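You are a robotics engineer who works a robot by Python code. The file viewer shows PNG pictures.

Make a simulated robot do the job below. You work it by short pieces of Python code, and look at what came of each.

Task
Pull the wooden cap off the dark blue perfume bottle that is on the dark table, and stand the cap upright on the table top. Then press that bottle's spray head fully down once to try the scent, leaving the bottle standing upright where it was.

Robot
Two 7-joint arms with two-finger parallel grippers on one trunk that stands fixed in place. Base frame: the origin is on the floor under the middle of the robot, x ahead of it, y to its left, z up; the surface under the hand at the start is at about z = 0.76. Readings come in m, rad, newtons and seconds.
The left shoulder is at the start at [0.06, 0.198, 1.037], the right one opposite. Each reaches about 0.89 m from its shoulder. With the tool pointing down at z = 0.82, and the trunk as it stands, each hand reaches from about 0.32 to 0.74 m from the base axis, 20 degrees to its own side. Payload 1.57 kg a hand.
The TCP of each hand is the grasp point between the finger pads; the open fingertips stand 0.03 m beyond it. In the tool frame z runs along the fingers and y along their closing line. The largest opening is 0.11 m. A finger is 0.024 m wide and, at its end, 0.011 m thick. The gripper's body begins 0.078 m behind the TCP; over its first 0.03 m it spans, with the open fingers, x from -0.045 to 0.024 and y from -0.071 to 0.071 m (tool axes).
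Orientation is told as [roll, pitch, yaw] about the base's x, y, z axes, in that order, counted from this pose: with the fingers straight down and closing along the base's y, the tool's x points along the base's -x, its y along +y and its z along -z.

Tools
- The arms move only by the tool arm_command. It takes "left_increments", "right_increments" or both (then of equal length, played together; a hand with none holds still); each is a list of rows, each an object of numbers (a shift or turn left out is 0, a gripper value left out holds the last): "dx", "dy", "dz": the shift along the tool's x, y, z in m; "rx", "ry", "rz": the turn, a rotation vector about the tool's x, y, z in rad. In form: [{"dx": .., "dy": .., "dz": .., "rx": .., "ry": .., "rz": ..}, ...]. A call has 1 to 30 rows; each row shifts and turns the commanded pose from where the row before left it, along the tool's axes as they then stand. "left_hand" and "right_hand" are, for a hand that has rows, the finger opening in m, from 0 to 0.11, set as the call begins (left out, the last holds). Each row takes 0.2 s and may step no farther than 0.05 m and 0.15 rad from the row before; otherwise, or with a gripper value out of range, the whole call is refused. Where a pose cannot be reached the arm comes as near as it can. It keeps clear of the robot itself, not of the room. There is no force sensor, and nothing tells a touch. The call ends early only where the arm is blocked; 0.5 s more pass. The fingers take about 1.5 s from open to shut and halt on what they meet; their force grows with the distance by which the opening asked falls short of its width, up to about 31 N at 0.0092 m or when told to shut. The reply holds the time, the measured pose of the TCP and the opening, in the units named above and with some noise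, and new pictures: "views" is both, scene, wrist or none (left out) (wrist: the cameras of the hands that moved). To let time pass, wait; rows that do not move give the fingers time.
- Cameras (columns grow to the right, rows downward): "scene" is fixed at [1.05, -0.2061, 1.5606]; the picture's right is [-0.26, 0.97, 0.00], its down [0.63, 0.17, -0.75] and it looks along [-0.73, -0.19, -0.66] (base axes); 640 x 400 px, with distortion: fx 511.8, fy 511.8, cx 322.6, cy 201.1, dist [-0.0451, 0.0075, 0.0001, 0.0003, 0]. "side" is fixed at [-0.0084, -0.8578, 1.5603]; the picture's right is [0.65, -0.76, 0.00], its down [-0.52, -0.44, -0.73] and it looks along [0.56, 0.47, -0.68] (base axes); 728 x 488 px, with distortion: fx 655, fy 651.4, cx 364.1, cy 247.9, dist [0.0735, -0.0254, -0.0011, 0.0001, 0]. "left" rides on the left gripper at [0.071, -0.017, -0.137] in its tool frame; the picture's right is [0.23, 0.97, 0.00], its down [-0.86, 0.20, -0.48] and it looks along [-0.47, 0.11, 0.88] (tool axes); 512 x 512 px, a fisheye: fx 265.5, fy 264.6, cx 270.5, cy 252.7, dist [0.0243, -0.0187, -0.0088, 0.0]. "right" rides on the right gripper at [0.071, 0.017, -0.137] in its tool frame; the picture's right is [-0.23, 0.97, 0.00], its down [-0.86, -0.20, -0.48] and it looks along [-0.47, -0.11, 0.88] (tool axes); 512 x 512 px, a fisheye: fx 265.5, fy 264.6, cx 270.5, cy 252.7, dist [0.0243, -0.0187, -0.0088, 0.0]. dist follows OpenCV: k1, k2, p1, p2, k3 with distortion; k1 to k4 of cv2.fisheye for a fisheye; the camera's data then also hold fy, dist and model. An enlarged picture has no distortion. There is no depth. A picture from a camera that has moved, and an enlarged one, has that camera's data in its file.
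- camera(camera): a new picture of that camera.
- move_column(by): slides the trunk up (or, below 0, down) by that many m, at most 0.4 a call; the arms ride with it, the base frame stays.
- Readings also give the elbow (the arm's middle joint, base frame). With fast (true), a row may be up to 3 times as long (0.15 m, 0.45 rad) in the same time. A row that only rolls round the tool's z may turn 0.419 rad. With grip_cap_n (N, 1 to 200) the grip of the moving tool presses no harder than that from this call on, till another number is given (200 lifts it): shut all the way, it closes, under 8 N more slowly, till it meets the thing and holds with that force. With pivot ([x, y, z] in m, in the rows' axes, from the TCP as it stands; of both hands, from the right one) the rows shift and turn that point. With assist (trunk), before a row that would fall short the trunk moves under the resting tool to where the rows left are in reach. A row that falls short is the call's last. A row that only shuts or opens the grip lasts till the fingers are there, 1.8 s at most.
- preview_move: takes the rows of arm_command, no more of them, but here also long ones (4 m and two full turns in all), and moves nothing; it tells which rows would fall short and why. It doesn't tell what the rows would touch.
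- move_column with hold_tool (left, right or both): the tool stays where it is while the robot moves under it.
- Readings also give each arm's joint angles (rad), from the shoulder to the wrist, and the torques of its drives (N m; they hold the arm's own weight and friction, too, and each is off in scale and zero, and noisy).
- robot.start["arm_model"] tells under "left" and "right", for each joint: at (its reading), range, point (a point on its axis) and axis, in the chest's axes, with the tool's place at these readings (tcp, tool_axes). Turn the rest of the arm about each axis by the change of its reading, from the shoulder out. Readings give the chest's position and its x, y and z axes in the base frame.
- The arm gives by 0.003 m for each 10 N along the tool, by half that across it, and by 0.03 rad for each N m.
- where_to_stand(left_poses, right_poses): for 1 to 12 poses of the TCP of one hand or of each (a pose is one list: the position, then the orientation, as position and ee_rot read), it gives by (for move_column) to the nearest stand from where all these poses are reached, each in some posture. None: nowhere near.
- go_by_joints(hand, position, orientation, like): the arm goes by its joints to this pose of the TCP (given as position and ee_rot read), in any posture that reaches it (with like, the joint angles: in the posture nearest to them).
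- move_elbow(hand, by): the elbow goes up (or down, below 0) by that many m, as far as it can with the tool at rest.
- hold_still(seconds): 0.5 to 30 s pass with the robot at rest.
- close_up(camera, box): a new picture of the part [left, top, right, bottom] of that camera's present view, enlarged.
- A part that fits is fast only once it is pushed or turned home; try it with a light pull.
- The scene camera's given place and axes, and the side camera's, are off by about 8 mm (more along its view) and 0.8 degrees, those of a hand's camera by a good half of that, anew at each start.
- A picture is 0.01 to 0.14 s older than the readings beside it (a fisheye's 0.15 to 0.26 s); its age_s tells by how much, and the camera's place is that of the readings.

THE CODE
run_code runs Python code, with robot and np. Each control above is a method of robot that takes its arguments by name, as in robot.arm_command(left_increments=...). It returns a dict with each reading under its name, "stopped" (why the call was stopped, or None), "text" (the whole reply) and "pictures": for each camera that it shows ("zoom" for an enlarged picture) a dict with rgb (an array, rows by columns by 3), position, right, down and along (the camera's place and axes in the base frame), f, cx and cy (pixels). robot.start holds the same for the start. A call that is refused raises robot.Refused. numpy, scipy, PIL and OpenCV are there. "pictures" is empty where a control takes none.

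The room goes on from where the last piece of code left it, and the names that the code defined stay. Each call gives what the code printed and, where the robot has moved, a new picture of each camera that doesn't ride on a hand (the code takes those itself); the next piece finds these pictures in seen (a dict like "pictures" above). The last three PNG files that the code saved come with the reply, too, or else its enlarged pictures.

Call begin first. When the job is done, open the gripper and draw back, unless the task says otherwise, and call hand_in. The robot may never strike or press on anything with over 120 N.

Request:
begin()

```text
The code runs in /workdir/runs/start0.
time_s: 0.0
left_position: [0.4623, -0.0119, 1.056]
left_ee_rot: [0.001, 0.0, -0.001]
left_grip_width: 0.1101
left_joint angles: [-0.867, 0.471, -0.335, 1.478, -0.148, 1.403, 0.592]
left_joint torques: [-4.46, -11.48, 1.78, -7.32, -0.02, -0.01, -0.04]
left_elbow: [0.1772, 0.1712, 1.3217]
right_position: [0.1864, -0.5779, 1.0561]
right_ee_rot: [0.004, -0.001, 0.0]
right_grip_width: 0.1104
right_joint angles: [1.319, -0.236, 0.15, 1.703, -0.103, 1.349, -1.161]
right_joint torques: [-0.96, -9.43, 1.5, -7.16, 0.09, 0.1, -0.01]
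right_elbow: [0.0583, -0.2706, 1.3389]
trunk travel left (down, up): [-0.485, 0.105]
chest position: [0.0001, -0.0011, 1.036]
chest axes: [[1.0, 0.0002, -0.0009], [-0.0002, 1.0, 0.0012], [0.0009, -0.0012, 1.0]]
at 0 s; pictures: scene, side
```

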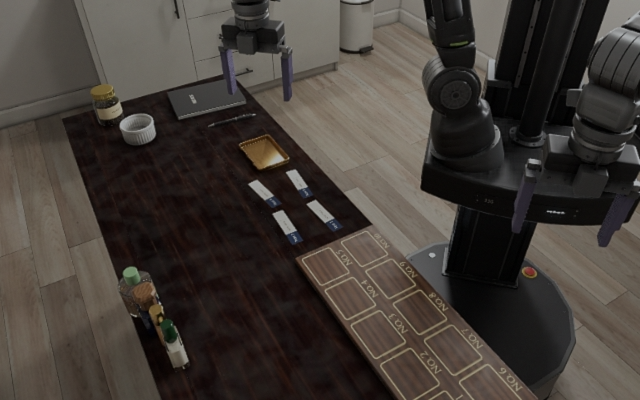

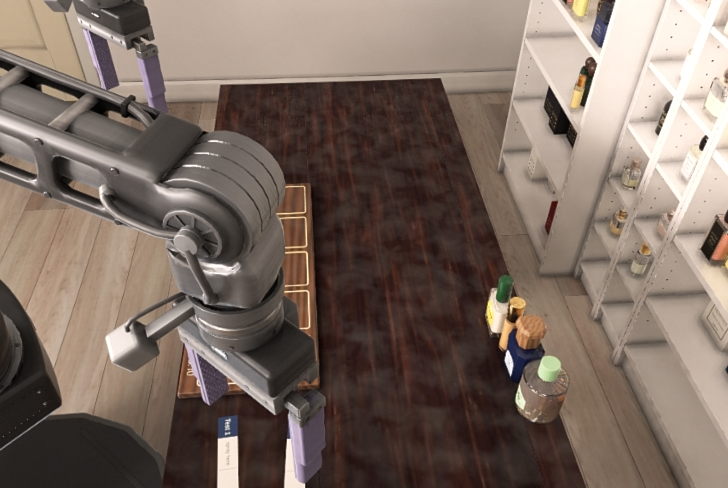

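```python
import numpy as np, cv2
from PIL import Image
print(robot.start.keys())
print(robot.start['arm_model'])
for k,p in robot.start['pictures'].items():
    print(k,{a:(b if a!='rgb' else b.shape) for a,b in p.items()})
r1=robot.close_up(camera='side',box=[460,260,600,430])
r2=robot.close_up(camera='scene',box=[90,250,220,380])
print(r1['text'])
print({a:(b if a!='rgb' else b.shape) for a,b in r1['pictures']['zoom'].items()})
Image.fromarray(r1['pictures']['zoom']['rgb']).save('z1.png')
Image.fromarray(r2['pictures']['zoom']['rgb']).save('z2.png')
```

```text
dict_keys(['stopped', 'text', 'time_s', 'left_position', 'left_ee_rot', 'left_grip_width', 'left_joint angles', 'left_joint torques', 'left_elbow', 'right_position', 'right_ee_rot', 'right_grip_width', 'right_joint angles', 'right_joint torques', 'right_elbow', 'trunk travel left (down, up)', 'chest position', 'chest axes', 'pictures', 'arm_model'])
{'left': {'at': [-0.86795, 0.47106, -0.33458, 1.47882, -0.1487, 1.40307, 0.59236], 'range': [[-2.25147, 2.25147], [-1.46608, 2.05949], [-2.56563, 2.56563], [0.03491, 2.56563], [-2.86234, 2.86234], [-1.41372, 1.41372], [-3.00197, 3.00197]], 'point': [[0.0592, 0.1445, -0.1504], [0.0591, 0.1996, 0.0001], [0.0861, 0.1979, 0.0884], [0.1779, 0.174, 0.2854], [0.2735, 0.1162, 0.3029], [0.4599, -0.0092, 0.2653], [0.46, -0.0093, 0.1953]], 'axis': [[-0.0008, 0.344, 0.939], [0.7632, 0.607, -0.2217], [-0.2925, 0.0186, -0.9561], [0.5317, 0.8342, -0.1465], [-0.8184, 0.5505, 0.165], [0.5581, 0.8298, -0.0003], [-0.0014, 0.0014, 1.0]], 'slides': [False, False, False, False, False, False, False], 'tcp': [0.4603, -0.0096, 0.0223], 'tool_axes': [[-1.0, -0.0003, -0.0014], [-0.0003, 1.0, -0.0014], [0.0014, -0.0014, -1.0]]}, 'right': {'at': [1.31929, -0.23597, 0.15027, 1.70414, -0.10263,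 1.34844, -1.16117], 'range': [[-2.25147, 2.25147], [-1.46608, 2.05949], [-2.56563, 2.56563], [0.03491, 2.56563], [-2.86234, 2.86234], [-1.41372, 1.41372], [-3.00197, 3.00197]], 'point': [[0.0592, -0.1424, -0.1501], [0.0591, -0.1972, 0.0005], [0.0537, -0.2083, 0.0921], [0.0548, -0.2672, 0.3026], [0.0962, -0.3718, 0.3141], [0.1848, -0.5757, 0.2642], [0.1848, -0.5758, 0.1942]], 'axis': [[0.0008, 0.3418, -0.9398], [0.9685, 0.2339, 0.0859], [-0.059, -0.1196, 0.9911], [0.9213, 0.3757, 0.1002], [0.3887, -0.8949, -0.219], [0.9173, 0.3983, 0.0003], [0.0009, -0.0013, -1.0]], 'slides': [False, False, False, False, False, False, False], 'tcp': [0.185, -0.576, 0.0212], 'tool_axes': [[-1.0, 0.0, -0.0009], [0.0, 1.0, -0.0013], [0.0009, -0.0013, -1.0]]}}
scene {'position': array([ 1.05  , -0.2061,  1.5606]), 'right': array([-0.2577,  0.9662,  0.    ]), 'down': array([ 0.6338,  0.169 , -0.7548]), 'along': array([-0.7293, -0.1945, -0.656 ]), 'f': 511.8, 'cx': 322.6, 'cy': 201.1, 'fy': 511.8, 'dist': array([-0.0451,  0.0075,  0.0001,  0.0003,  0.    ]), 'model': 'radial', 'age_s': 0.036, 'rgb': (400, 640, 3)}
right {'position': array([ 0.1152, -0.5636,  1.192 ]), 'right': array([2.262e-01, 9.741e-01, 6.000e-04]), 'down': array([ 0.8555, -0.1989,  0.4779]), 'along': array([ 0.4657, -0.1076, -0.8784]), 'f': 265.5, 'cx': 270.5, 'cy': 252.7, 'fy': 264.6, 'dist': array([ 0.0243, -0.0187, -0.0088,  0.    ]), 'model': 'fisheye', 'age_s': 0.186, 'rgb': (512, 512, 3)}
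left {'position': array([ 0.3905, -0.0281,  1.1952]), 'right': array([-2.283e-01,  9.736e-01,  7.000e-04]), 'down': array([0.8547, 0.2001, 0.4791]), 'along': array([ 0.4664,  0.11  , -0.8777]), 'f': 265.5, 'cx': 270.5, 'cy': 252.7, 'fy': 264.6, 'dist': array([ 0.0243, -0.0187, -0.0088,  0.    ]), 'model': 'fisheye', 'age_s': 0.23, 'rgb': (512, 512, 3)}
side {'position': array([-0.0084, -0.8578,  1.5603]), 'right': array([ 0.6458, -0.7635,  0.    ]), 'down': array([-0.5192, -0.4392, -0.7332]), 'along': array([ 0.5598,  0.4735, -0.68  ]), 'f': 655.0, 'cx': 364.1, 'cy': 247.9, 'fy': 651.4, 'dist': array([ 0.0735, -0.0254, -0.0011,  0.0001,  0.    ]), 'model': 'radial', 'age_s': 0.04, 'rgb': (488, 728, 3)}
2.86 times; it has an f, cx and cy of its own
{'position': array([-0.0084, -0.8578,  1.5603]), 'right': array([ 0.6458, -0.7635,  0.    ]), 'down': array([-0.5192, -0.4392, -0.7332]), 'along': array([ 0.5598,  0.4735, -0.68  ]), 'f': 1871.2, 'cx': -106.0, 'cy': -34.8, 'age_s': 0.04, 'rgb': (485, 728, 3)}
at 0 s; pictures: z1.png, z2.png
```

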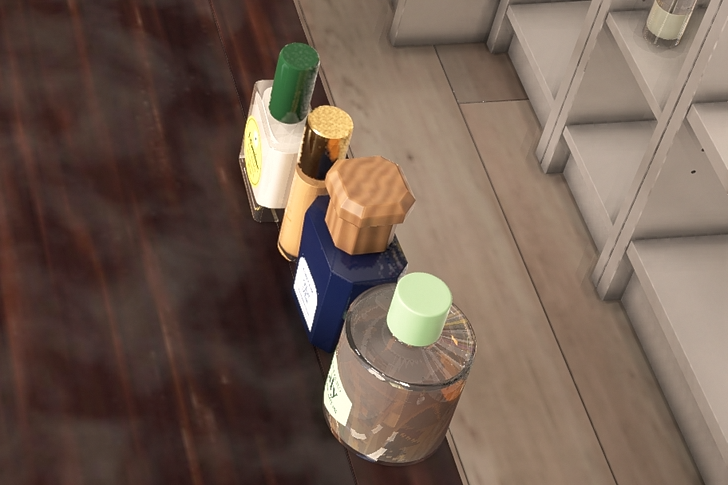

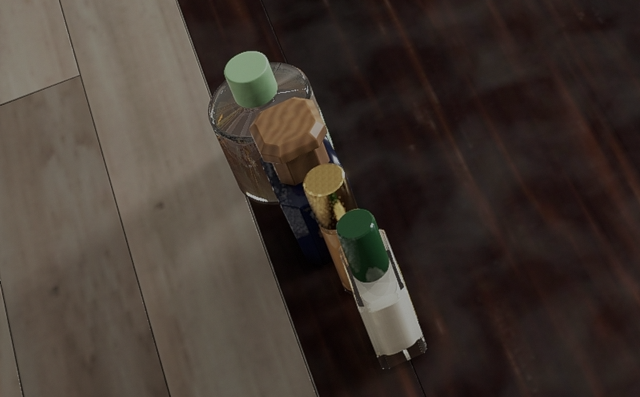

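```python
from scipy.spatial.transform import Rotation as Rot
def ray(p,u,v):
    f=p['f'];fy=p.get('fy',f)
    K=np.array([[f,0,p['cx']],[0,fy,p['cy']],[0,0,1.]])
    pt=np.array([[[u,v]]],float)
    if p.get('model')=='fisheye':
        x,y=cv2.fisheye.undistortPoints(pt,K,np.array(p['dist'],float))[0,0]
    elif p.get('dist') is not None:
        x,y=cv2.undistortPoints(pt,K,np.array(p['dist'],float))[0,0]
    else:
        x=(u-p['cx'])/f;y=(v-p['cy'])/fy
    d=x*np.array(p['right'])+y*np.array(p['down'])+np.array(p['along'])
    return np.array(p['position']),d/np.linalg.norm(d)
def proj(p,X):
    X=np.atleast_2d(X)-np.array(p['position'])
    c=np.stack([X@p['right'],X@p['down'],X@p['along']],1)
    f=p['f'];fy=p.get('fy',f)
    K=np.array([[f,0,p['cx']],[0,fy,p['cy']],[0,0,1.]])
    if p.get('model')=='fisheye':
        return cv2.fisheye.projectPoints(c[:,None,:],np.zeros(3),np.zeros(3),K,np.array(p['dist'],float))[0][:,0]
    d=p.get('dist'); d=np.zeros(5) if d is None else np.array(d,float)
    return cv2.projectPoints(c,np.zeros(3),np.zeros(3),K,d)[0][:,0]
def tri(rays):
    A=np.zeros((3,3));b=np.zeros(3)
    for o,d in rays:
        M=np.eye(3)-np.outer(d,d);A+=M;b+=M@o
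    X=np.linalg.solve(A,b)
    return X,[np.linalg.norm(np.cross(X-o,d)) for o,d in rays]
def onz(p,u,v,z):
    o,d=ray(p,u,v);return o+d*(z-o[2])/d[2]
np.set_printoptions(precision=4,suppress=True)
a=r1['pictures']['zoom'];b=r2['pictures']['zoom']
for n,pa,pb in [('wood',(369,183),(288,122)),('lg',(424,293),(246,66)),('gold',(329,121),(325,180)),('green',(299,55),(356,223))]:
    print(n,tri([ray(a,*pa),ray(b,*pb)]))
S=robot.start['pictures']
print('table side',[onz(S['side'],*q,0.76) for q in [(220,86),(441,79),(585,487),(163,487),(320,392),(178,397),(311,184)]])
print('table scene',[onz(S['scene'],*q,0.76) for q in [(63,119),(160,399),(225,75),(370,224),(296,260)]])
Image.fromarray(S['left']['rgb']).save('l.png');Image.fromarray(S['right']['rgb']).save('r.png')
```

```text
wood (array([ 0.5887, -0.6502,  0.8699]), [np.float64(0.0018046764779365463), np.float64(0.0018046764779366697)])
lg (array([ 0.5524, -0.7008,  0.8631]), [np.float64(0.001858485372580777), np.float64(0.0018584853725809444)])
gold (array([ 0.6165, -0.6128,  0.8644]), [np.float64(0.0017920523638427536), np.float64(0.001792052363842901)])
green (array([ 0.6414, -0.5792,  0.8702]), [np.float64(0.001841654501037405), np.float64(0.0018416545010373586)])
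table side [array([0.868 , 0.3416, 0.76  ]), array([ 1.2444, -0.0471,  0.76  ]), array([ 0.4881, -0.8061,  0.76  ]), array([ 0.1408, -0.396 ,  0.76  ]), array([ 0.3738, -0.451 ,  0.76  ]), array([ 0.2374, -0.3011,  0.76  ]), array([ 0.7263, -0.0968,  0.76  ])]
table scene [array([-0.0006, -1.2847,  0.76  ]), array([ 0.7144, -0.5756,  0.76  ]), array([-0.3779, -0.9253,  0.76  ]), array([ 0.2088, -0.3192,  0.76  ]), array([ 0.3572, -0.4489,  0.76  ])]
at 0 s; pictures: l.png, r.png
```

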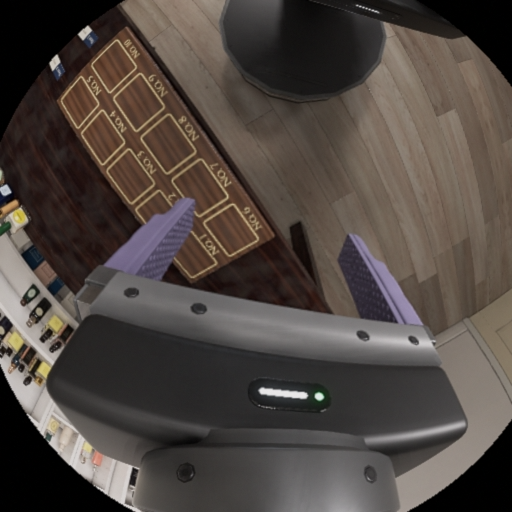

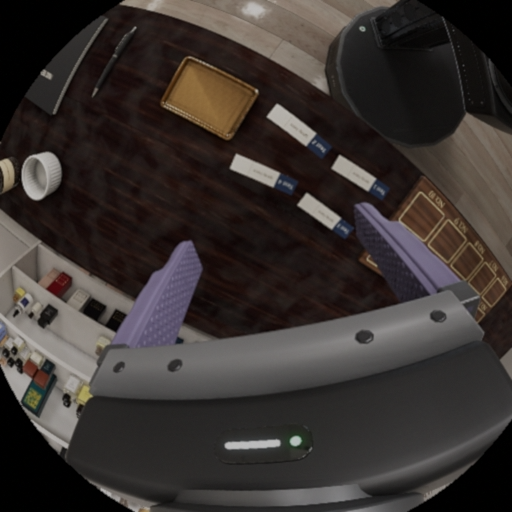

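```python
R0=np.diag([-1.,1,-1])
def rpy2R(r): return Rot.from_euler('xyz',r).as_matrix()@R0
def R2rpy(R): return Rot.from_matrix(R@R0.T).as_euler('xyz')
def TR(yaw,tilt,roll=0):
    return Rot.from_euler('z',yaw,degrees=True).as_matrix()@Rot.from_euler('y',-tilt,degrees=True).as_matrix()@R0@Rot.from_euler('z',roll,degrees=True).as_matrix()
st=dict(robot.start)
cmd={h:(np.array(st[h+'_position']),rpy2R(st[h+'_ee_rot'])) for h in('left','right')}
def upd(r):
    for k,v in r.items():
        if k!='pictures': st[k]=v
    return r
def meas(h): return np.array(st[h+'_position']),rpy2R(st[h+'_ee_rot'])
def mkrows(p0,Ra,p1,Rb,step=0.03,rstep=0.1,n=None):
    rv=Rot.from_matrix(Ra.T@Rb).as_rotvec()
    if n is None: n=max(1,int(np.ceil(max(np.linalg.norm(p1-p0)/step,np.linalg.norm(rv)/rstep))))
    rows=[];R=Ra
    for i in range(n):
        d=R.T@((p1-p0)/n)
        rows.append(dict(dx=float(d[0]),dy=float(d[1]),dz=float(d[2]),rx=float(rv[0]/n),ry=float(rv[1]/n),rz=float(rv[2]/n)))
        R=R@Rot.from_rotvec(rv/n).as_matrix()
    return rows
def rep(h):
    p,R=meas(h)
    print(h,'pos',p,'err',p-cmd[h][0],'rerr',Rot.from_matrix(R@cmd[h][1].T).as_rotvec(),'w',st[h+'_grip_width'],'q',st[h+'_joint angles'],'tq',st[h+'_joint torques'],'stopped',st['stopped'])
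def go(h,p,R=None,step=0.03,rstep=0.1,w=None,n=None,quiet=False,**kw):
    p=np.array(p,float);p0,Ra=cmd[h]
    if R is None:R=Ra
    rows=mkrows(p0,Ra,p,R,step,rstep,n)
    for i in range(0,len(rows),30):
        a={h+'_increments':rows[i:i+30]}
        if w is not None:a[h+'_hand']=w
        r=upd(robot.arm_command(**a,**kw))
        if r['stopped']:
            print('STOPPED',r['text']);cmd[h]=meas(h);return r
    cmd[h]=(p,R)
    if not quiet: rep(h)
    return r
def prev(h,p,R):
    rows=mkrows(*cmd[h],np.array(p,float),R,0.04,0.12)
    print(robot.preview_move(**{h+'_increments':rows})['text'])
def cam(c,fn=None):
    r=robot.camera(camera=c);p=r['pictures'][c]
    if fn: Image.fromarray(p['rgb']).save(fn)
    return p
def zoom(c,box,fn=None):
    r=robot.close_up(camera=c,box=[int(x) for x in box]);p=r['pictures']['zoom']
    if fn: Image.fromarray(p['rgb']).save(fn)
    return p
B=np.array([0.5887,-0.6502,0.87])
nn=np.array([.7071,-.7071,0]);uu=np.array([.7071,.7071,0]);zz=np.array([0,0,1.])
P=B-nn*0.09+zz*0.05
prev('right',P,TR(-42,42))
print(robot.where_to_stand(right_poses=[list(B-zz*0.01)+list(R2rpy(TR(-42,t))) for t in (30,)])['text'])
print(robot.where_to_stand(right_poses=[list(B-zz*0.01)+list(R2rpy(TR(-42,t))) for t in (15,)])['text'])
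print(robot.where_to_stand(left_poses=[list(B-zz*0.07)+list(R2rpy(TR(-58,t))) for t in (85,)])['text'])
```

```text
every row is in reach
by: 0.0
by: None
by: None
at 0 s; pictures: scene, side
```

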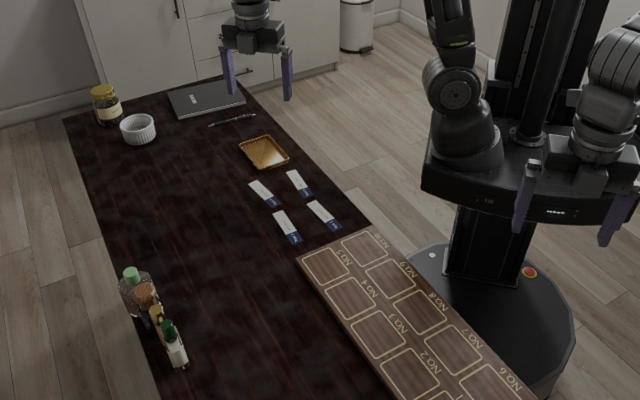

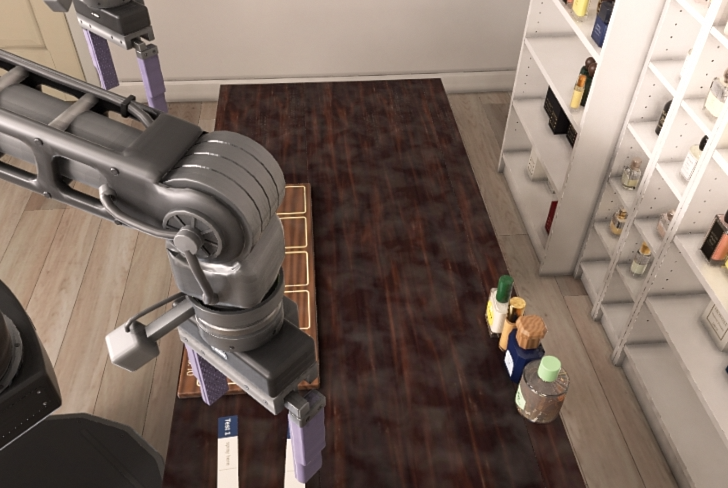

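```python
go('right',P,TR(-42,42))
v1=cam('right','v1.png')
print(proj(v1,B))
c=proj(v1,B-zz*0.05)[0]
z1=zoom('right',[c[0]-110,c[1]-110,c[0]+110,c[1]+110],'z1.png')
```

```text
right pos [ 0.5246 -0.5856  0.9193] err [-0.0005  0.001  -0.0007] rerr [ 0.0005  0.005  -0.0016] w 0.1104 q [0.86, 0.25, 0.286, 1.845, -1.361, 0.344, 1.176] tq [-3.33, -14.29, 4.04, -6.23, -0.08, -0.31, -0.03] stopped None
[[276.1063 234.0808]]
at 4 s; pictures: scene, side, v1.png, z1.png
```

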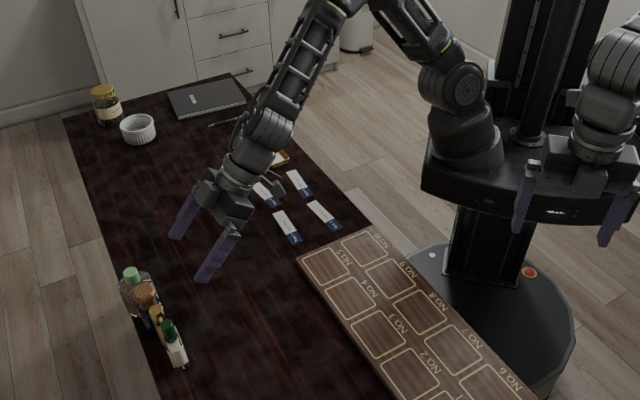

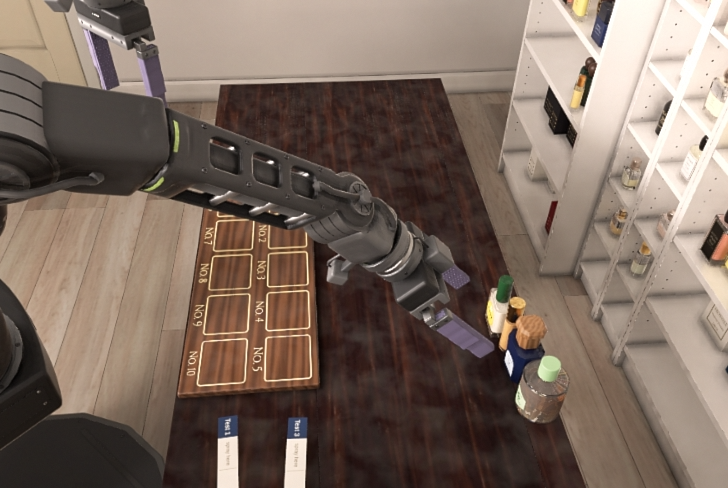

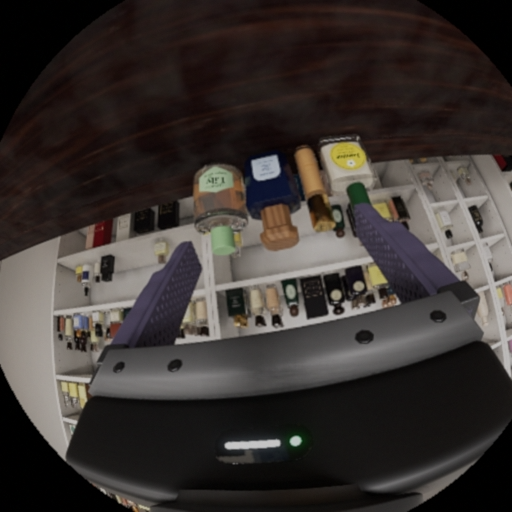

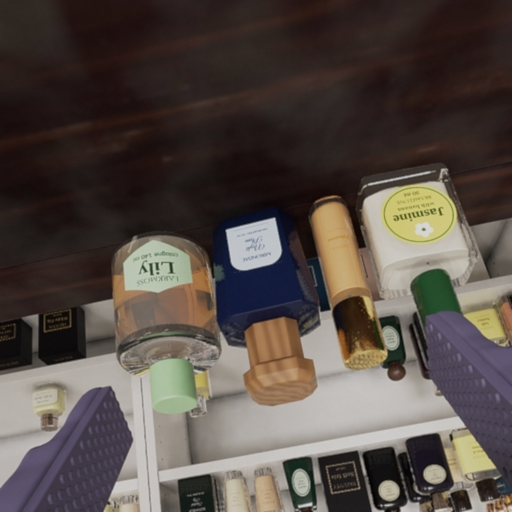

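```python
from PIL import ImageDraw
def planeview(p,C,ex,ey,hw,hh,s=4000,fn=None,grid=0.01):
    W=int(2*hw*s);H=int(2*hh*s)
    xs=(np.arange(W)-W/2)/s;ys=-(np.arange(H)-H/2)/s
    X=C+xs[None,:,None]*ex+ys[:,None,None]*ey
    uv=proj(p,X.reshape(-1,3)).reshape(H,W,2).astype(np.float32)
    im=cv2.remap(p['rgb'],uv[...,0],uv[...,1],cv2.INTER_CUBIC)
    im=(255*(im/255.)**0.7).astype(np.uint8)
    I=Image.fromarray(im);d=ImageDraw.Draw(I,'RGBA')
    if grid:
        for k in range(-int(hw/grid),int(hw/grid)+1):
            x=W/2+k*grid*s;d.line([x,0,x,H],fill=(0,255,255,110 if k==0 else 45));d.text((x+2,2),str(int(round(k*grid*1000))),fill=(255,255,0))
        for k in range(-int(hh/grid),int(hh/grid)+1):
            y=H/2-k*grid*s;d.line([0,y,W,y],fill=(0,255,255,110 if k==0 else 45));d.text((2,y+2),str(int(round(k*grid*1000))),fill=(255,255,0))
    if fn:I.save(fn)
    return I
def zat(c,X,half,fn=None):
    p=cam(c);q=proj(p,X)[0];H,W=p['rgb'].shape[:2]
    q=np.clip(q,[half,half],[W-half,H-half])
    return zoom(c,[q[0]-half,q[1]-half,q[0]+half,q[1]+half],fn)
za=zat('right',B-zz*0.05,55,'za.png')
zs=zat('side',B-zz*0.05,45,'zs.png')
zc=zat('scene',B-zz*0.05,40,'zc.png')
print(za['position'])
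```

```text
[ 0.4275 -0.4786  0.9744]
at 4 s; pictures: za.png, zs.png, zc.png
```

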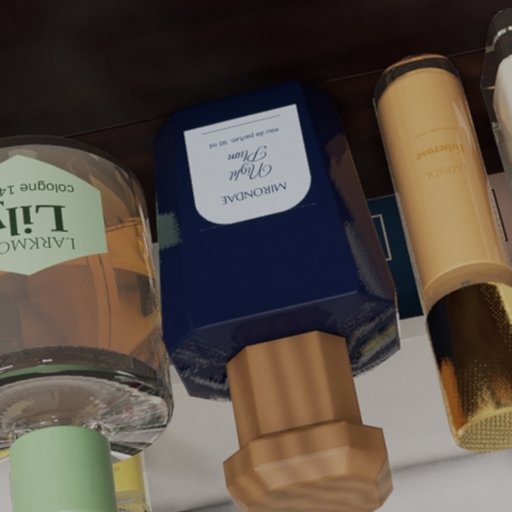

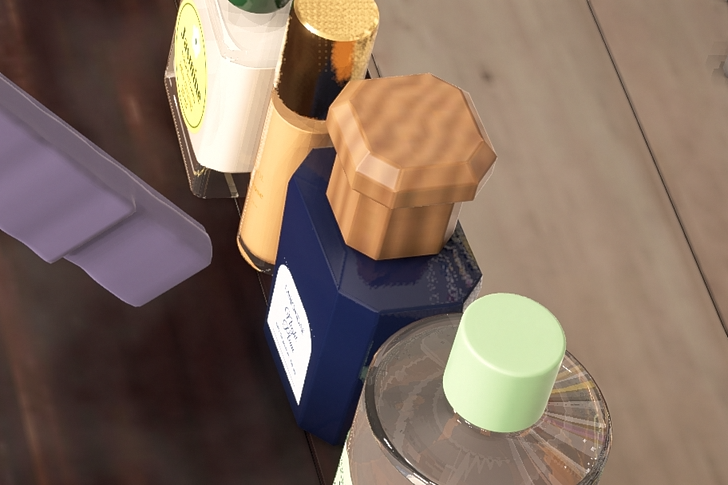

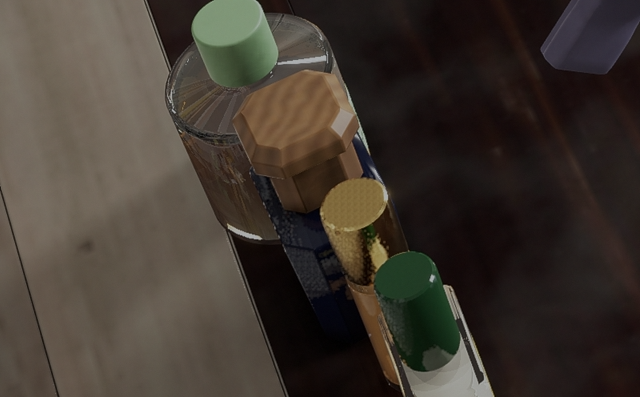

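```python
views={}
def view(name,P,R,half=70,C=None):
    go('right',P,R,quiet=True)
    robot.hold_still(seconds=0.5)
    views[name]=zat('right',B-zz*0.045 if C is None else C,half,name+'.png')
    rep('right')
def dirv(yaw): return np.array([np.cos(np.radians(yaw)),np.sin(np.radians(yaw)),0])
view('a',B-dirv(-10)*0.06+zz*0.06,TR(-10,35))
view('b',B-dirv(-70)*0.06+zz*0.06,TR(-70,35))
view('c',B-dirv(-40)*0.075+zz*0.015,TR(-40,50),half=80)
```

```text
right pos [ 0.5282 -0.6407  0.9298] err [-0.0014 -0.0009 -0.0002] rerr [-0.005   0.0048 -0.0005] w 0.1104 q [1.461, 0.545, 0.93, 1.4, -0.499, 0.667, -0.435] tq [-3.53, -15.38, 6.57, -6.12, 0.23, -0.69, 0.05] stopped None
right pos [ 0.5664 -0.5945  0.9298] err [-0.0018 -0.0007 -0.0002] rerr [-0.002  -0.0007  0.0017] w 0.1104 q [0.63, 0.503, 0.265, 1.417, -1.169, 0.897, 1.37] tq [-4.82, -17.0, 4.36, -6.35, -0.53, -0.15, -0.04] stopped None
right pos [ 0.5307 -0.602   0.884 ] err [-0.0005 -0.     -0.001 ] rerr [ 0.0022  0.0016 -0.0001] w 0.1104 q [0.867, 0.332, 0.216, 1.906, -2.358, 0.298, 2.107] tq [-4.02, -14.31, 3.8, -6.25, -0.05, 0.62, -0.04] stopped None
at 11 s; pictures: scene, side, a.png, b.png, c.png
```

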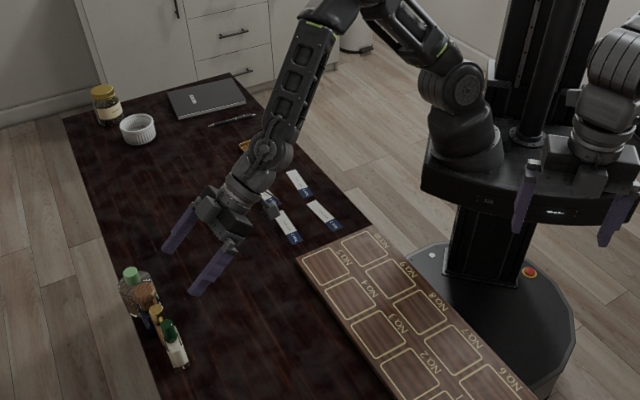

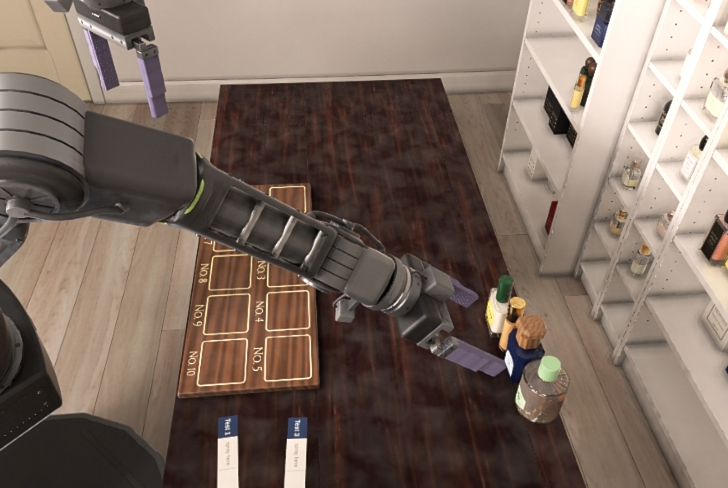

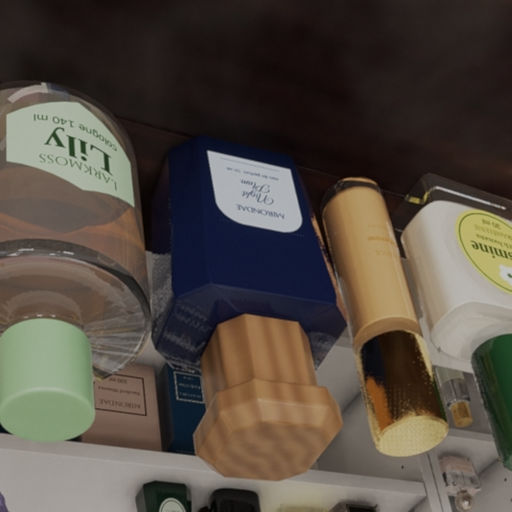

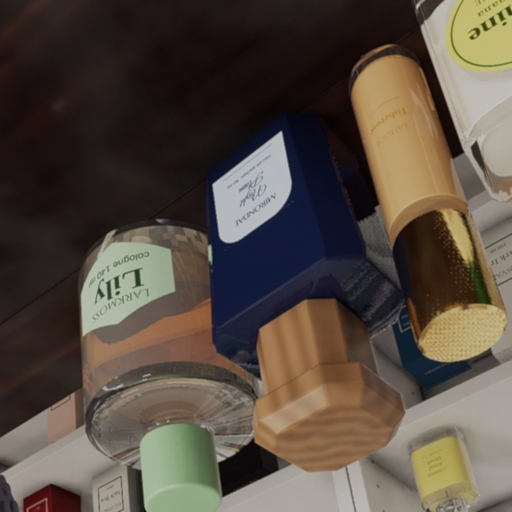

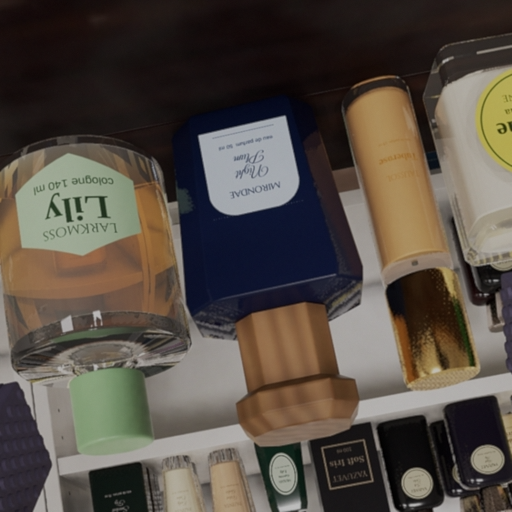

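```python
V=views
L1=tri([ray(V['a'],207,150),ray(V['b'],212,183),ray(V['c'],198,135),ray(za,184,130)]);print(L1)
L2=tri([ray(V['a'],291,168),ray(V['b'],282,131),ray(V['c'],286,115),ray(za,296,104)]);print(L2)
d=L2[0]-L1[0];print(d,np.degrees(np.arctan2(d[1],d[0])))
print('gold',tri([ray(V['a'],412,436),ray(V['b'],462,333),ray(V['c'],443,378)]))
print('lg',tri([ray(V['a'],46,413),ray(V['b'],183,497),ray(V['c'],115,443)]))
W=tri([ray(V['a'],268,449),ray(V['b'],328,433)]);print('wood',W)
ex=dirv(53);
C=W[0].copy();C[2]=0.82
planeview(V['c'],C,-ex,zz,0.08,0.075,s=5000,fn='pc.png')
T=W[0].copy()
ims=[planeview(p,T,np.array([1.,0,0]),np.array([0,1.,0]),0.04,0.04,s=5000) for p in (V['a'],V['b'],zs,zc)]
I=Image.new('RGB',(800,800))
for i,m in enumerate(ims):I.paste(m,((i%2)*400,(i//2)*400))
I.save('top.png')
```

```text
(array([ 0.5798, -0.6574,  0.7743]), [np.float64(0.0008063948747234141), np.float64(0.0011126312914888966), np.float64(0.0015011006513368627), np.float64(0.001376310365101083)])
(array([ 0.5994, -0.6356,  0.7745]), [np.float64(0.0008521061096070744), np.float64(0.0014553382329348305), np.float64(0.0016994334240815379), np.float64(0.0014316875769142983)])
[0.0196 0.0218 0.0002] 47.97820769696899
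gold (array([ 0.6315, -0.6206,  0.8672]), [np.float64(0.0004247858732492614), np.float64(0.0012019591692357292), np.float64(0.0010904212823734485)])
lg (array([ 0.5666, -0.7096,  0.8642]), [np.float64(0.0002920864981714168), np.float64(0.0004943897849795738), np.float64(0.0004419879264694429)])
wood (array([ 0.6035, -0.6586,  0.8736]), [np.float64(6.800027412039306e-05), np.float64(6.800027412032251e-05)])
at 11 s; pictures: pc.png, top.png
```

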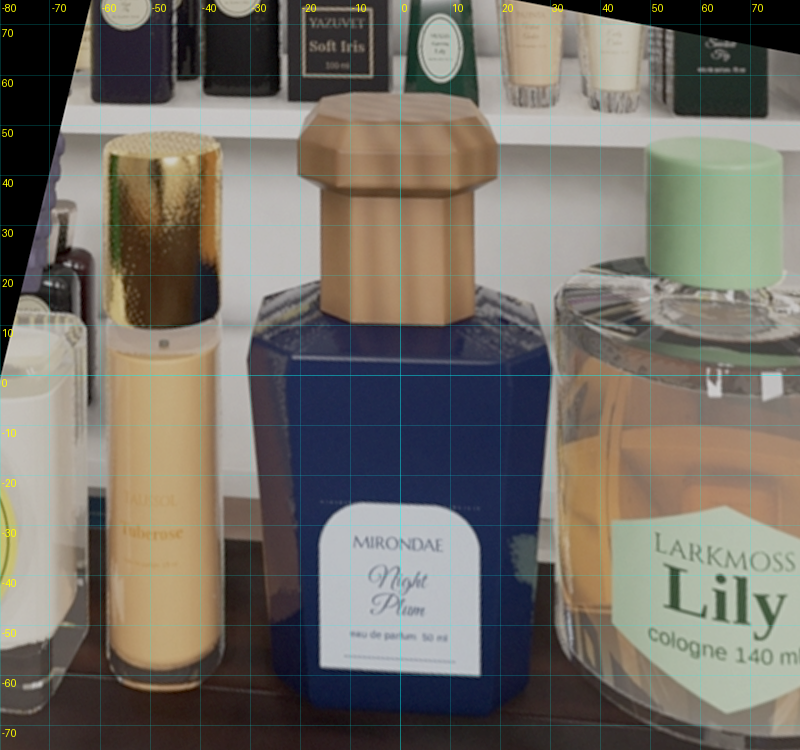

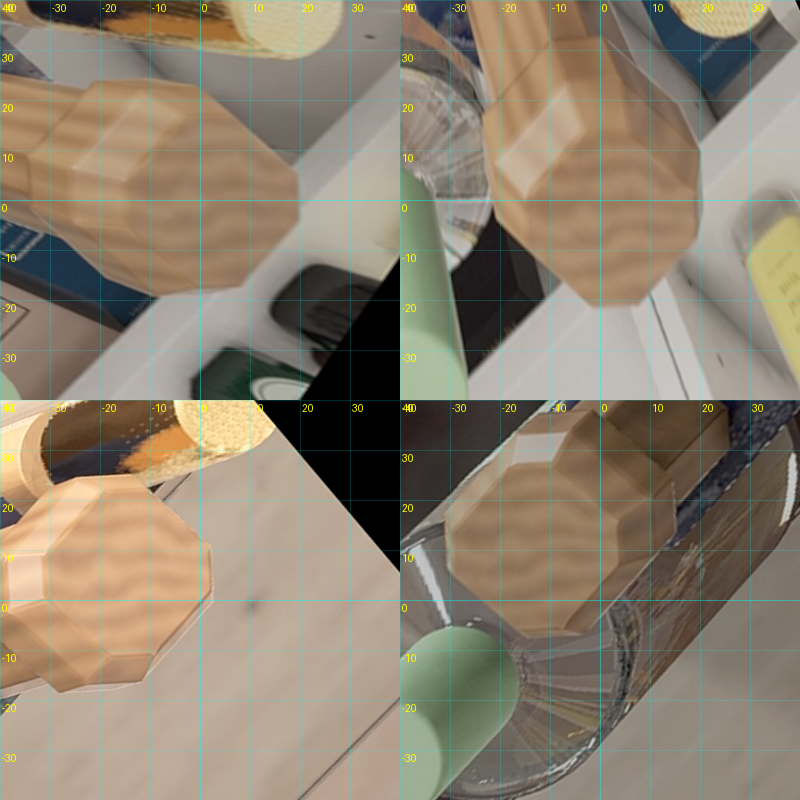

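```python
def shot(h):
    robot.hold_still(seconds=0.5)
    ps=[];Rs=[]
    r=upd(robot.hold_still(seconds=0.5))
    p=cam(h);p=dict(p);p['tp'],p['tR']=meas(h)
    return p
go('right',B-dirv(-40)*0.12+zz*0.09,TR(-40,35),quiet=True)
G=np.array([0.33,-0.38,0.77])
cal={'right':[]}
poses=[(-40,0,0.17),(-90,0,0.15),(-90,25,0.16),(-60,-12,0.14),(-10,0,0.14),(30,0,0.16),(20,25,0.16),(-20,30,0.17),(-40,10,0.12)]
for yaw,t,h in poses:
    R=TR(yaw,t)
    Pp=G+zz*h+dirv(yaw)*0.03-dirv(yaw)*h*np.tan(np.radians(t))*0.8
    rows=mkrows(*cmd['right'],Pp,R,0.04,0.12)
    tx=robot.preview_move(right_increments=rows)['text']
    if 'every row' not in tx: print(yaw,t,tx);continue
    go('right',Pp,R,step=0.04,rstep=0.13)
    cal['right'].append(shot('right'))
I=Image.new('RGB',(1536,1536))
for i,p in enumerate(cal['right']):I.paste(Image.fromarray(p['rgb']),((i%3)*512,(i//3)*512))
I.resize((1024,1024)).save('cal.png')
```

```text
right pos [ 0.3518 -0.3993  0.9403] err [-0.0012 -0.      0.0003] rerr [-0.0039  0.0046 -0.0049] w 0.1104 q [0.688, -0.115, 0.237, 2.101, -0.347, 1.025, 0.415] tq [-2.46, -8.65, 3.21, -6.07, 0.12, 0.05, 0.04] stopped None
right pos [ 0.33   -0.4086  0.9201] err [0.     0.0014 0.0001] rerr [0.002  0.011  0.0008] w 0.1104 q [0.766, -0.136, 0.232, 2.168, -0.335, 0.956, 1.213] tq [-2.2, -8.41, 2.82, -5.91, 0.08, 0.06, -0.04] stopped None
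right pos [ 0.3293 -0.3504  0.93  ] err [-0.0007 -0.0001  0.    ] rerr [-0.0047  0.0072  0.0024] w 0.1104 q [0.784, -0.204, 0.712, 2.419, -0.815, 0.991, 1.993] tq [-2.65, -5.4, 2.57, -6.24, -0.22, 0.38, 0.06] stopped None
right pos [ 0.3553 -0.4249  0.9101] err [-0.0016  0.0017  0.0001] rerr [ 0.0003  0.0047 -0.004 ] w 0.1104 q [0.857, 0.103, 0.281, 1.899, -0.25, 1.155, 0.595] tq [-3.21, -11.72, 3.5, -5.76, 0.18, 0.23, 0.02] stopped None
right pos [ 0.3582 -0.3851  0.9087] err [-0.0013  0.0001 -0.0013] rerr [-0.0042  0.0048  0.0025] w 0.1104 q [0.768, -0.054, 0.339, 2.147, -0.382, 0.935, -0.044] tq [-2.7, -9.21, 2.88, -5.65, 0.13, 0.04, -0.03] stopped None
right pos [ 0.3546 -0.364   0.9299] err [-0.0014  0.001  -0.0001] rerr [-0.0063  0.001  -0.0016] w 0.1104 q [0.689, -0.122, 0.318, 2.176, -0.354, 0.979, -0.709] tq [-1.88, -7.36, 2.51, -6.42, 0.18, 0.15, -0.03] stopped None
right pos [ 0.3009 -0.3913  0.9298] err [-0.0012 -0.0011 -0.0002] rerr [-0.0073 -0.0012  0.0016] w 0.1104 q [0.703, -0.429, -0.138, 2.436, 0.18, 0.721, -1.374] tq [-0.79, -3.76, 2.17, -5.79, 0.54, -0.13, -0.05] stopped None
-20 30 right hand would fall short: row 3, 4, 5, 6 (row 3: joint 4 at its end (1 is at the shoulder); short by 0.005 m and 0.087 rad; the last pose is in reach with the trunk moved by -0.1 m; with assist the robot looks for a place from which the rows are in reach)
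right pos [ 0.3393 -0.3892  0.8892] err [-0.0007 -0.0008 -0.0008] rerr [-0.005   0.0062 -0.0043] w 0.1104 q [1.375, -0.272, 0.84, 2.372, -0.229, 0.611, 0.326] tq [-2.55, -5.49, 1.0, -5.79, 0.17, -0.18, -0.03] stopped None
at 34 s; pictures: scene, side, cal.png
```

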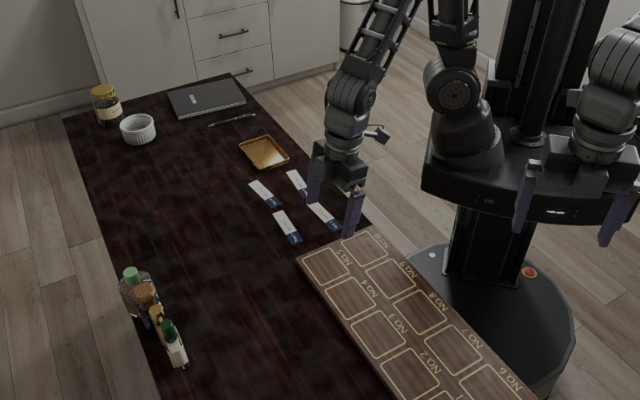

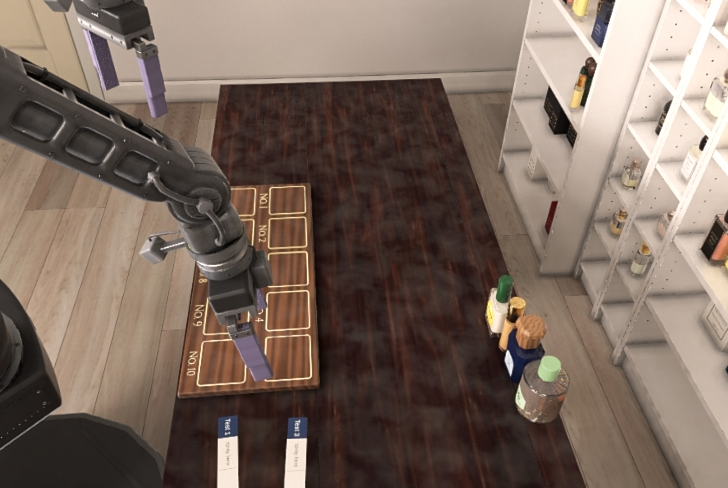

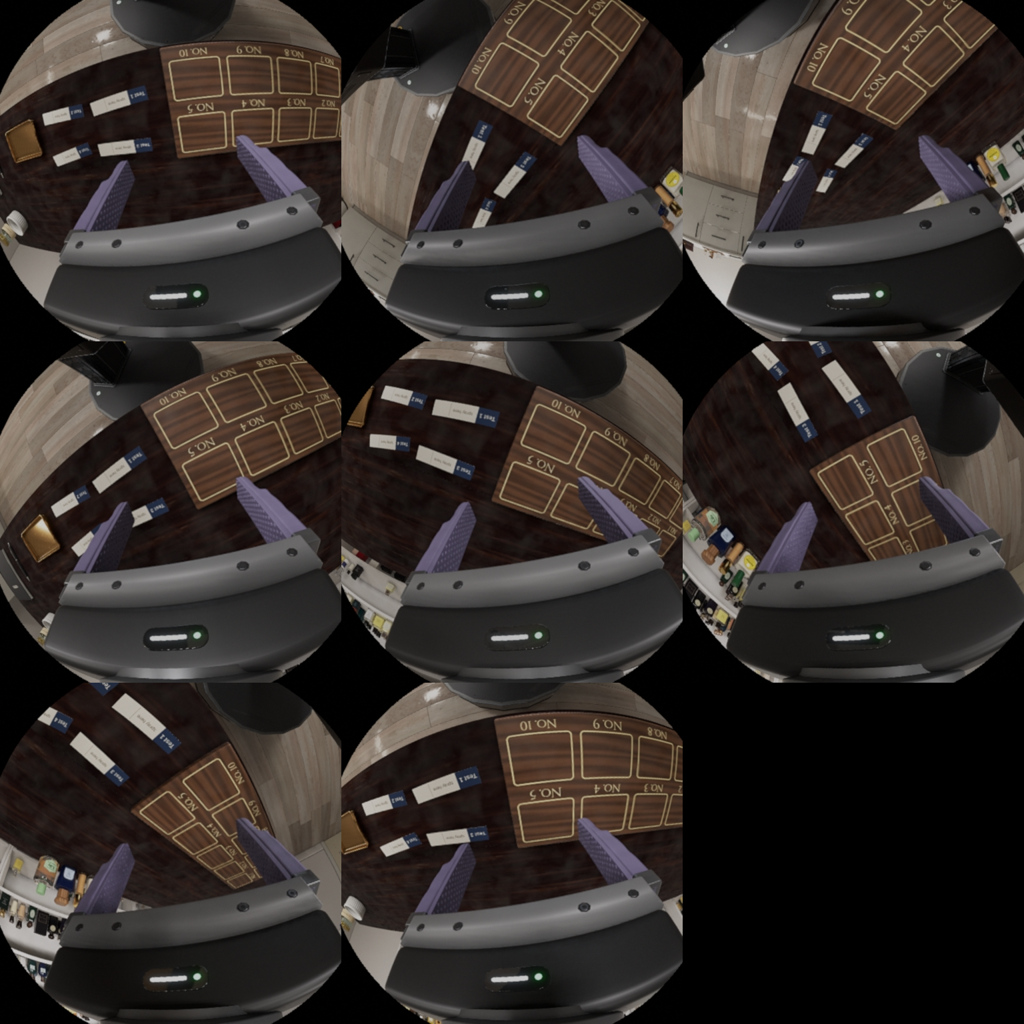

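```python
from scipy.optimize import least_squares
def gmask(h):
    m=np.ones((512,512),np.uint8)*255
    if h=='right':
        poly=[(0,420),(80,360),(100,330),(140,275),(180,235),(200,235),(210,270),(192,335),(300,315),(385,295),(348,230),(348,198),(380,198),(470,275),(512,285),(512,512),(0,512)]
    else:
        poly=[(0,300),(85,260),(175,192),(202,192),(202,228),(168,278),(345,305),(332,255),(345,228),(365,228),(440,320),(512,400),(512,512),(0,512)]
    cv2.fillPoly(m,[np.array(poly,np.int32)],0)
    yy,xx=np.mgrid[:512,:512];m[np.hypot(xx-270.5,yy-252.7)>255]=0
    m[:4]=0;m[:,-4:]=0
    return m
def ortho(p,C,hw,s,mask=None):
    n=int(2*hw*s);g=(np.arange(n)-n/2)/s
    X=C+g[None,:,None]*np.array([1.,0,0])+g[:,None,None]*np.array([0,-1.,0])
    uv=proj(p,X.reshape(-1,3)).reshape(n,n,2).astype(np.float32)
    im=cv2.remap(cv2.cvtColor(p['rgb'],cv2.COLOR_RGB2GRAY),uv[...,0],uv[...,1],cv2.INTER_CUBIC)
    if mask is None: mask=np.ones(p['rgb'].shape[:2],np.uint8)*255
    m=cv2.remap(mask,uv[...,0],uv[...,1],cv2.INTER_NEAREST)
    m[((X-p['position'])@p['along'])<0.02]=0
    return im,m,X
def tracks(ps,masks,C,hw=0.25,s=1000,r=11,sr=20,refs=(0,)):
    O=[ortho(p,C,hw,s,m) for p,m in zip(ps,masks)]
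    tr=[]
    for ri in refs:
        im,m,X=O[ri]
        mm=cv2.erode(m,np.ones((2*r+3,2*r+3),np.uint8));mm[:r+sr+2]=0;mm[-r-sr-2:]=0;mm[:,:r+sr+2]=0;mm[:,-r-sr-2:]=0
        pts=cv2.goodFeaturesToTrack(cv2.GaussianBlur(im,(0,0),1),120,0.06,10,mask=mm,blockSize=7)[:,0].astype(int)
        for x,y in pts:
            T=cv2.GaussianBlur(im,(0,0),0.8)[y-r:y+r+1,x-r:x+r+1];ob={}
            for j,(i2,m2,_) in enumerate(O):
                Wd=i2[y-r-sr:y+r+sr+1,x-r-sr:x+r+sr+1]
                sc=cv2.matchTemplate(Wd,T,cv2.TM_CCOEFF_NORMED);_,mx,_,(a,b)=cv2.minMaxLoc(sc)
                if mx<0.85 or a in(0,2*sr) or b in(0,2*sr):continue
                fx=0.5*(sc[b,a-1]-sc[b,a+1])/(sc[b,a-1]-2*mx+sc[b,a+1]);fy=0.5*(sc[b-1,a]-sc[b+1,a])/(sc[b-1,a]-2*mx+sc[b+1,a])
                xx,yy=x+a-sr,y+b-sr
                if m2[yy-r:yy+r+1,xx-r:xx+r+1].min()==0:continue
                Q=X[yy,xx]+np.array([fx,-fy,0])/s
                ob[j]=proj(ps[j],Q)[0]
            if len(ob)>=4:tr.append((X[y,x].copy(),ob))
    return tr,O
def corr(p,c):
    q=dict(p);Rc=np.stack([p['right'],p['down'],p['along']],1)
    return q
ps=cal['right']
tr,O=tracks(ps,[gmask('right')]*len(ps),np.array([0.31,-0.40,0.77]),refs=(0,7,4))
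print(len(tr),[sum(j in ob for _,ob in tr) for j in range(len(ps))])
# camera in tool frame
for p in ps[:3]:
    print(p['tR'].T@(p['position']-p['tp']),(p['tR'].T@np.stack([p['right'],p['down'],p['along']],1)).ravel())
def fix(p,c,Rtc):
    # c: 3 shift + 3 rot in nominal camera axes (of the un-zoomed camera)
    Rc=np.stack([p['right'],p['down'],p['along']],1)
    q=dict(p);q['position']=p['position']+Rc@c[:3]
    R2=Rc@Rot.from_rotvec(c[3:6]).as_matrix()
    q['right'],q['down'],q['along']=R2.T
    return q
def BA(ps,tr,sp=0.0005,sr_=0.002):
    nv=len(ps)
    rays=[[(j,np.stack([ps[j]['right'],ps[j]['down'],ps[j]['along']])@ray(ps[j],*uv)[1]) for j,uv in ob.items()] for _,ob in tr]
    ti=np.array([i for i,r in enumerate(rays) for _ in r]);vj=np.array([j for r in rays for j,_ in r]);dc=np.array([d for r in rays for _,d in r])
    wt=np.ones(len(ti))
    def solve(x):
        qs=[fix(p,x[:6]+x[6+6*j:12+6*j],None) for j,p in enumerate(ps)]
        Rs=np.array([np.stack([q['right'],q['down'],q['along']],1) for q in qs]);os_=np.array([q['position'] for q in qs])
        d=np.einsum('nij,nj->ni',Rs[vj],dc);d/=np.linalg.norm(d,axis=1)[:,None];o=os_[vj]
        M=(np.eye(3)-d[:,:,None]*d[:,None,:])*wt[:,None,None]
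        A=np.zeros((len(tr),3,3));b=np.zeros((len(tr),3));np.add.at(A,ti,M);np.add.at(b,ti,np.einsum('nij,nj->ni',M,o))
        X=np.linalg.solve(A+1e-12*np.eye(3),b[...,None])[...,0]
        e=X[ti]-o;e/=np.linalg.norm(e,axis=1)[:,None]
        return X,np.cross(e,d)*265
    def res(x):
        X,e=solve(x)
        return np.r_[(e*np.sqrt(wt)[:,None]).ravel()/0.5,x[:3]/0.005,x[3:6]/0.008,(x[6:].reshape(-1,6)/np.r_[[sp]*3,[sr_]*3]).ravel()]
    x=np.zeros(6+6*nv)
    for it in range(4):
        s=least_squares(res,x,x_scale=0.001);x=s.x
        X,e=solve(x);en=np.linalg.norm(e,axis=1);wt[:]=1/(1+(en/0.6)**2)**2
    cov=np.linalg.inv(s.jac.T@s.jac)
    print('median err px',np.median(en),'c',x[:6],'sd',np.sqrt(np.diag(cov))[:6]);print(x[6:].reshape(-1,6))
    return x,X
xr,Xr=BA(ps,tr)
print(np.histogram(Xr[:,2],bins=np.arange(0.74,0.79,0.002)))
```

```text
177 [174, 137, 125, 158, 141, 125, 134, 170]
[ 0.0717  0.017  -0.1357] [-0.2267 -0.8539 -0.4683  0.974  -0.1979 -0.1107  0.0018 -0.4812  0.8766]
[ 0.0705  0.0168 -0.1358] [-0.2289 -0.8554 -0.4645  0.9734 -0.2021 -0.1075 -0.0019 -0.4767  0.879 ]
[ 0.0715  0.0169 -0.1364] [-0.2279 -0.8548 -0.4662  0.9736 -0.2009 -0.1076 -0.0018 -0.4785  0.8781]
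median err px 0.06843749480355951 c [-0.0035 -0.0041  0.0064  0.0056  0.0083  0.003 ] sd [0.0005 0.001  0.0026 0.0014 0.0026 0.0032]
[[-0.      0.0002 -0.0001 -0.0006  0.0009 -0.0004]
 [-0.0003  0.0008 -0.0005 -0.0006 -0.0009  0.0003]
 [-0.0002 -0.0001  0.0001 -0.0011  0.0001 -0.0013]
 [-0.0001 -0.0005  0.0006  0.0013  0.0011 -0.0008]
 [-0.0002  0.     -0.0002  0.0002 -0.0014  0.0007]
 [ 0.0002 -0.0001 -0.0003  0.0005 -0.0001  0.002 ]
 [-0.0007  0.0002  0.0001  0.0002 -0.0007 -0.0013]
 [ 0.0012 -0.0005  0.0003  0.0004  0.0015  0.001 ]]
(array([ 0,  0,  0,  0,  0,  0,  0,  0,  0,  1,  1, 57,  0,  0,  0,  1, 94,
       22,  0,  0,  0,  0,  0,  0,  0]), array([0.74 , 0.742, 0.744, 0.746, 0.748, 0.75 , 0.752, 0.754, 0.756,
       0.758, 0.76 , 0.762, 0.764, 0.766, 0.768, 0.77 , 0.772, 0.774,
       0.776, 0.778, 0.78 , 0.782, 0.784, 0.786, 0.788, 0.79 ]))
at 34 s; pictures: none, as the robot has not moved
```

```python
Rtc={'right':np.array([[-0.2278,-0.8547,-0.4663],[0.9737,-0.2,-0.1088],[0,-0.479,0.878]]),
     'left':np.array([[0.2278,-0.8547,-0.4663],[0.9737,0.2,0.1088],[0,-0.479,0.878]])}
CC={'right':xr[:6].copy(),'left':np.zeros(6),'side':np.zeros(6),'scene':np.zeros(6)}
def fx(p,c,Rt=None):
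    if c in('side','scene'): Rc=np.stack([S[c]['right'],S[c]['down'],S[c]['along']],1)
    else: Rc=(meas(c)[1] if Rt is None else Rt)@Rtc[c]
    k=CC[c];q=dict(p);q['position']=p['position']+Rc@k[:3]
    Rw=Rot.from_rotvec(Rc@k[3:]).as_matrix()
    for a in('right','down','along'):q[a]=Rw@p[a]
    return q
def redo():
    global Va,Vb,Vc,Vz
    Va=fx(V['a'],'right',TR(-10,35));Vb=fx(V['b'],'right',TR(-70,35));Vc=fx(V['c'],'right',TR(-40,50));Vz=fx(za,'right',TR(-42,42))
redo()
L1=tri([ray(Va,207,150),ray(Vb,212,183),ray(Vc,198,135),ray(Vz,184,130)]);print(L1)
L2=tri([ray(Va,291,168),ray(Vb,282,131),ray(Vc,286,115),ray(Vz,296,104)]);print(L2)
d=L2[0]-L1[0];print(d,np.degrees(np.arctan2(d[1],d[0])))
Gd=tri([ray(Va,412,436),ray(Vb,462,333),ray(Vc,443,378)]);print('gold',Gd)
Lg=tri([ray(Va,46,413),ray(Vb,183,497),ray(Vc,115,443)]);print('lg',Lg)
W=tri([ray(Va,268,449),ray(Vb,328,433)]);print('wood',W)
# fixed cameras: match board features
ref=fix(ps[0],xr[:12].reshape(2,6).sum(0),None)
def calfixed(c,p,extra):
    C=np.array([0.31,-0.40,0.7735]);s=1000;hw=0.25;r=14;sr=25
    obs=[]
    for zpl,sel in((0.7735,Xr[:,2]>0.768),(0.763,Xr[:,2]<0.768)):
        C[2]=zpl
        im,m,X=ortho(ref,C,hw,s,gmask('right'));i2,m2,_=ortho(p,C,hw,s)
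        im=cv2.GaussianBlur(im,(0,0),1.2)
        for Q in Xr[sel]:
            x=int(round((Q[0]-C[0])*s+250));y=int(round(-(Q[1]-C[1])*s+250))
            if min(x,y)<r+sr or max(x,y)>499-r-sr or m[y-r:y+r+1,x-r:x+r+1].min()==0:continue
            sc=cv2.matchTemplate(i2[y-r-sr:y+r+sr+1,x-r-sr:x+r+sr+1],im[y-r:y+r+1,x-r:x+r+1],cv2.TM_CCOEFF_NORMED);_,mx,_,(a,b)=cv2.minMaxLoc(sc)
            if mx<0.85:continue
            obs.append((X[y,x].copy(),p,proj(p,X[y+b-sr,x+a-sr])[0],1.0))
    print(c,len(obs))
    obs+=extra
    def res(k):
        CC[c]=k;out=[]
        for Q,pp,uv,w in obs: out+=list((proj(fx(pp,c),Q)[0]-uv)*w)
        return np.r_[out,k[:3]/0.008,k[3:]/0.014]
    s_=least_squares(res,np.zeros(6),loss='soft_l1',x_scale=0.001);CC[c]=s_.x;e=res(s_.x);print(s_.x,np.median(abs(e)),e[-12:-6])
pside=cam('side');pscene=cam('scene')
a=r1['pictures']['zoom'];b=r2['pictures']['zoom']
calfixed('side',pside,[(W[0],a,np.array([371,183]),1),(Lg[0],a,np.array([424,293]),1),(Gd[0],a,np.array([329,121]),1)])
calfixed('scene',S['scene'],[(W[0],b,np.array([288,122]),1),(Lg[0],b,np.array([246,66]),1),(Gd[0],b,np.array([325,180]),1)])
T=W[0].copy()
ims=[planeview(p,T,np.array([1.,0,0]),np.array([0,1.,0]),0.04,0.04,s=5000) for p in (Va,Vb,fx(zs,'side'),fx(zc,'scene'))]
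I=Image.new('RGB',(800,800))
for i,m in enumerate(ims):I.paste(m,((i%2)*400,(i//2)*400))
I.save('top.png')
zoom('side',[200,290,300,390],'f1.png');zoom('scene',[295,160,375,245],'f2.png');
```

```text
(array([ 0.5797, -0.6572,  0.7701]), [np.float64(0.000589144427892282), np.float64(0.0008286477199664622), np.float64(0.0010177902612416314), np.float64(0.0011707561097239942)])
(array([ 0.5988, -0.6357,  0.7704]), [np.float64(0.0007847655720003354), np.float64(0.0012074479750402718), np.float64(0.0011661426688192953), np.float64(0.0012011875091585502)])
[0.0191 0.0215 0.0003] 48.31619356701756
gold (array([ 0.6302, -0.6215,  0.8616]), [np.float64(0.00048688641901897475), np.float64(0.0010000172414959322), np.float64(0.0009848353092051774)])
lg (array([ 0.5669, -0.7091,  0.8582]), [np.float64(0.0001594658908114241), np.float64(0.00031764900671077417), np.float64(0.0003580086774325861)])
wood (array([ 0.6027, -0.659 ,  0.8677]), [np.float64(0.00022636352981055615), np.float64(0.00022636352981047987)])
side 84
[-0.0082 -0.0018  0.003  -0.0019  0.0203 -0.0087] 0.3745354474462488 [ 0.099  -1.1398  0.3118  0.6604  0.6847  0.1331]
scene 148
[-0.0173 -0.0018 -0.0082 -0.015   0.0067  0.0064] 0.23857431397549078 [-1.7796 -0.5206 -1.2923  2.7246 -0.1212 -0.3503]
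at 34 s; pictures: top.png, f1.png, f2.png
```

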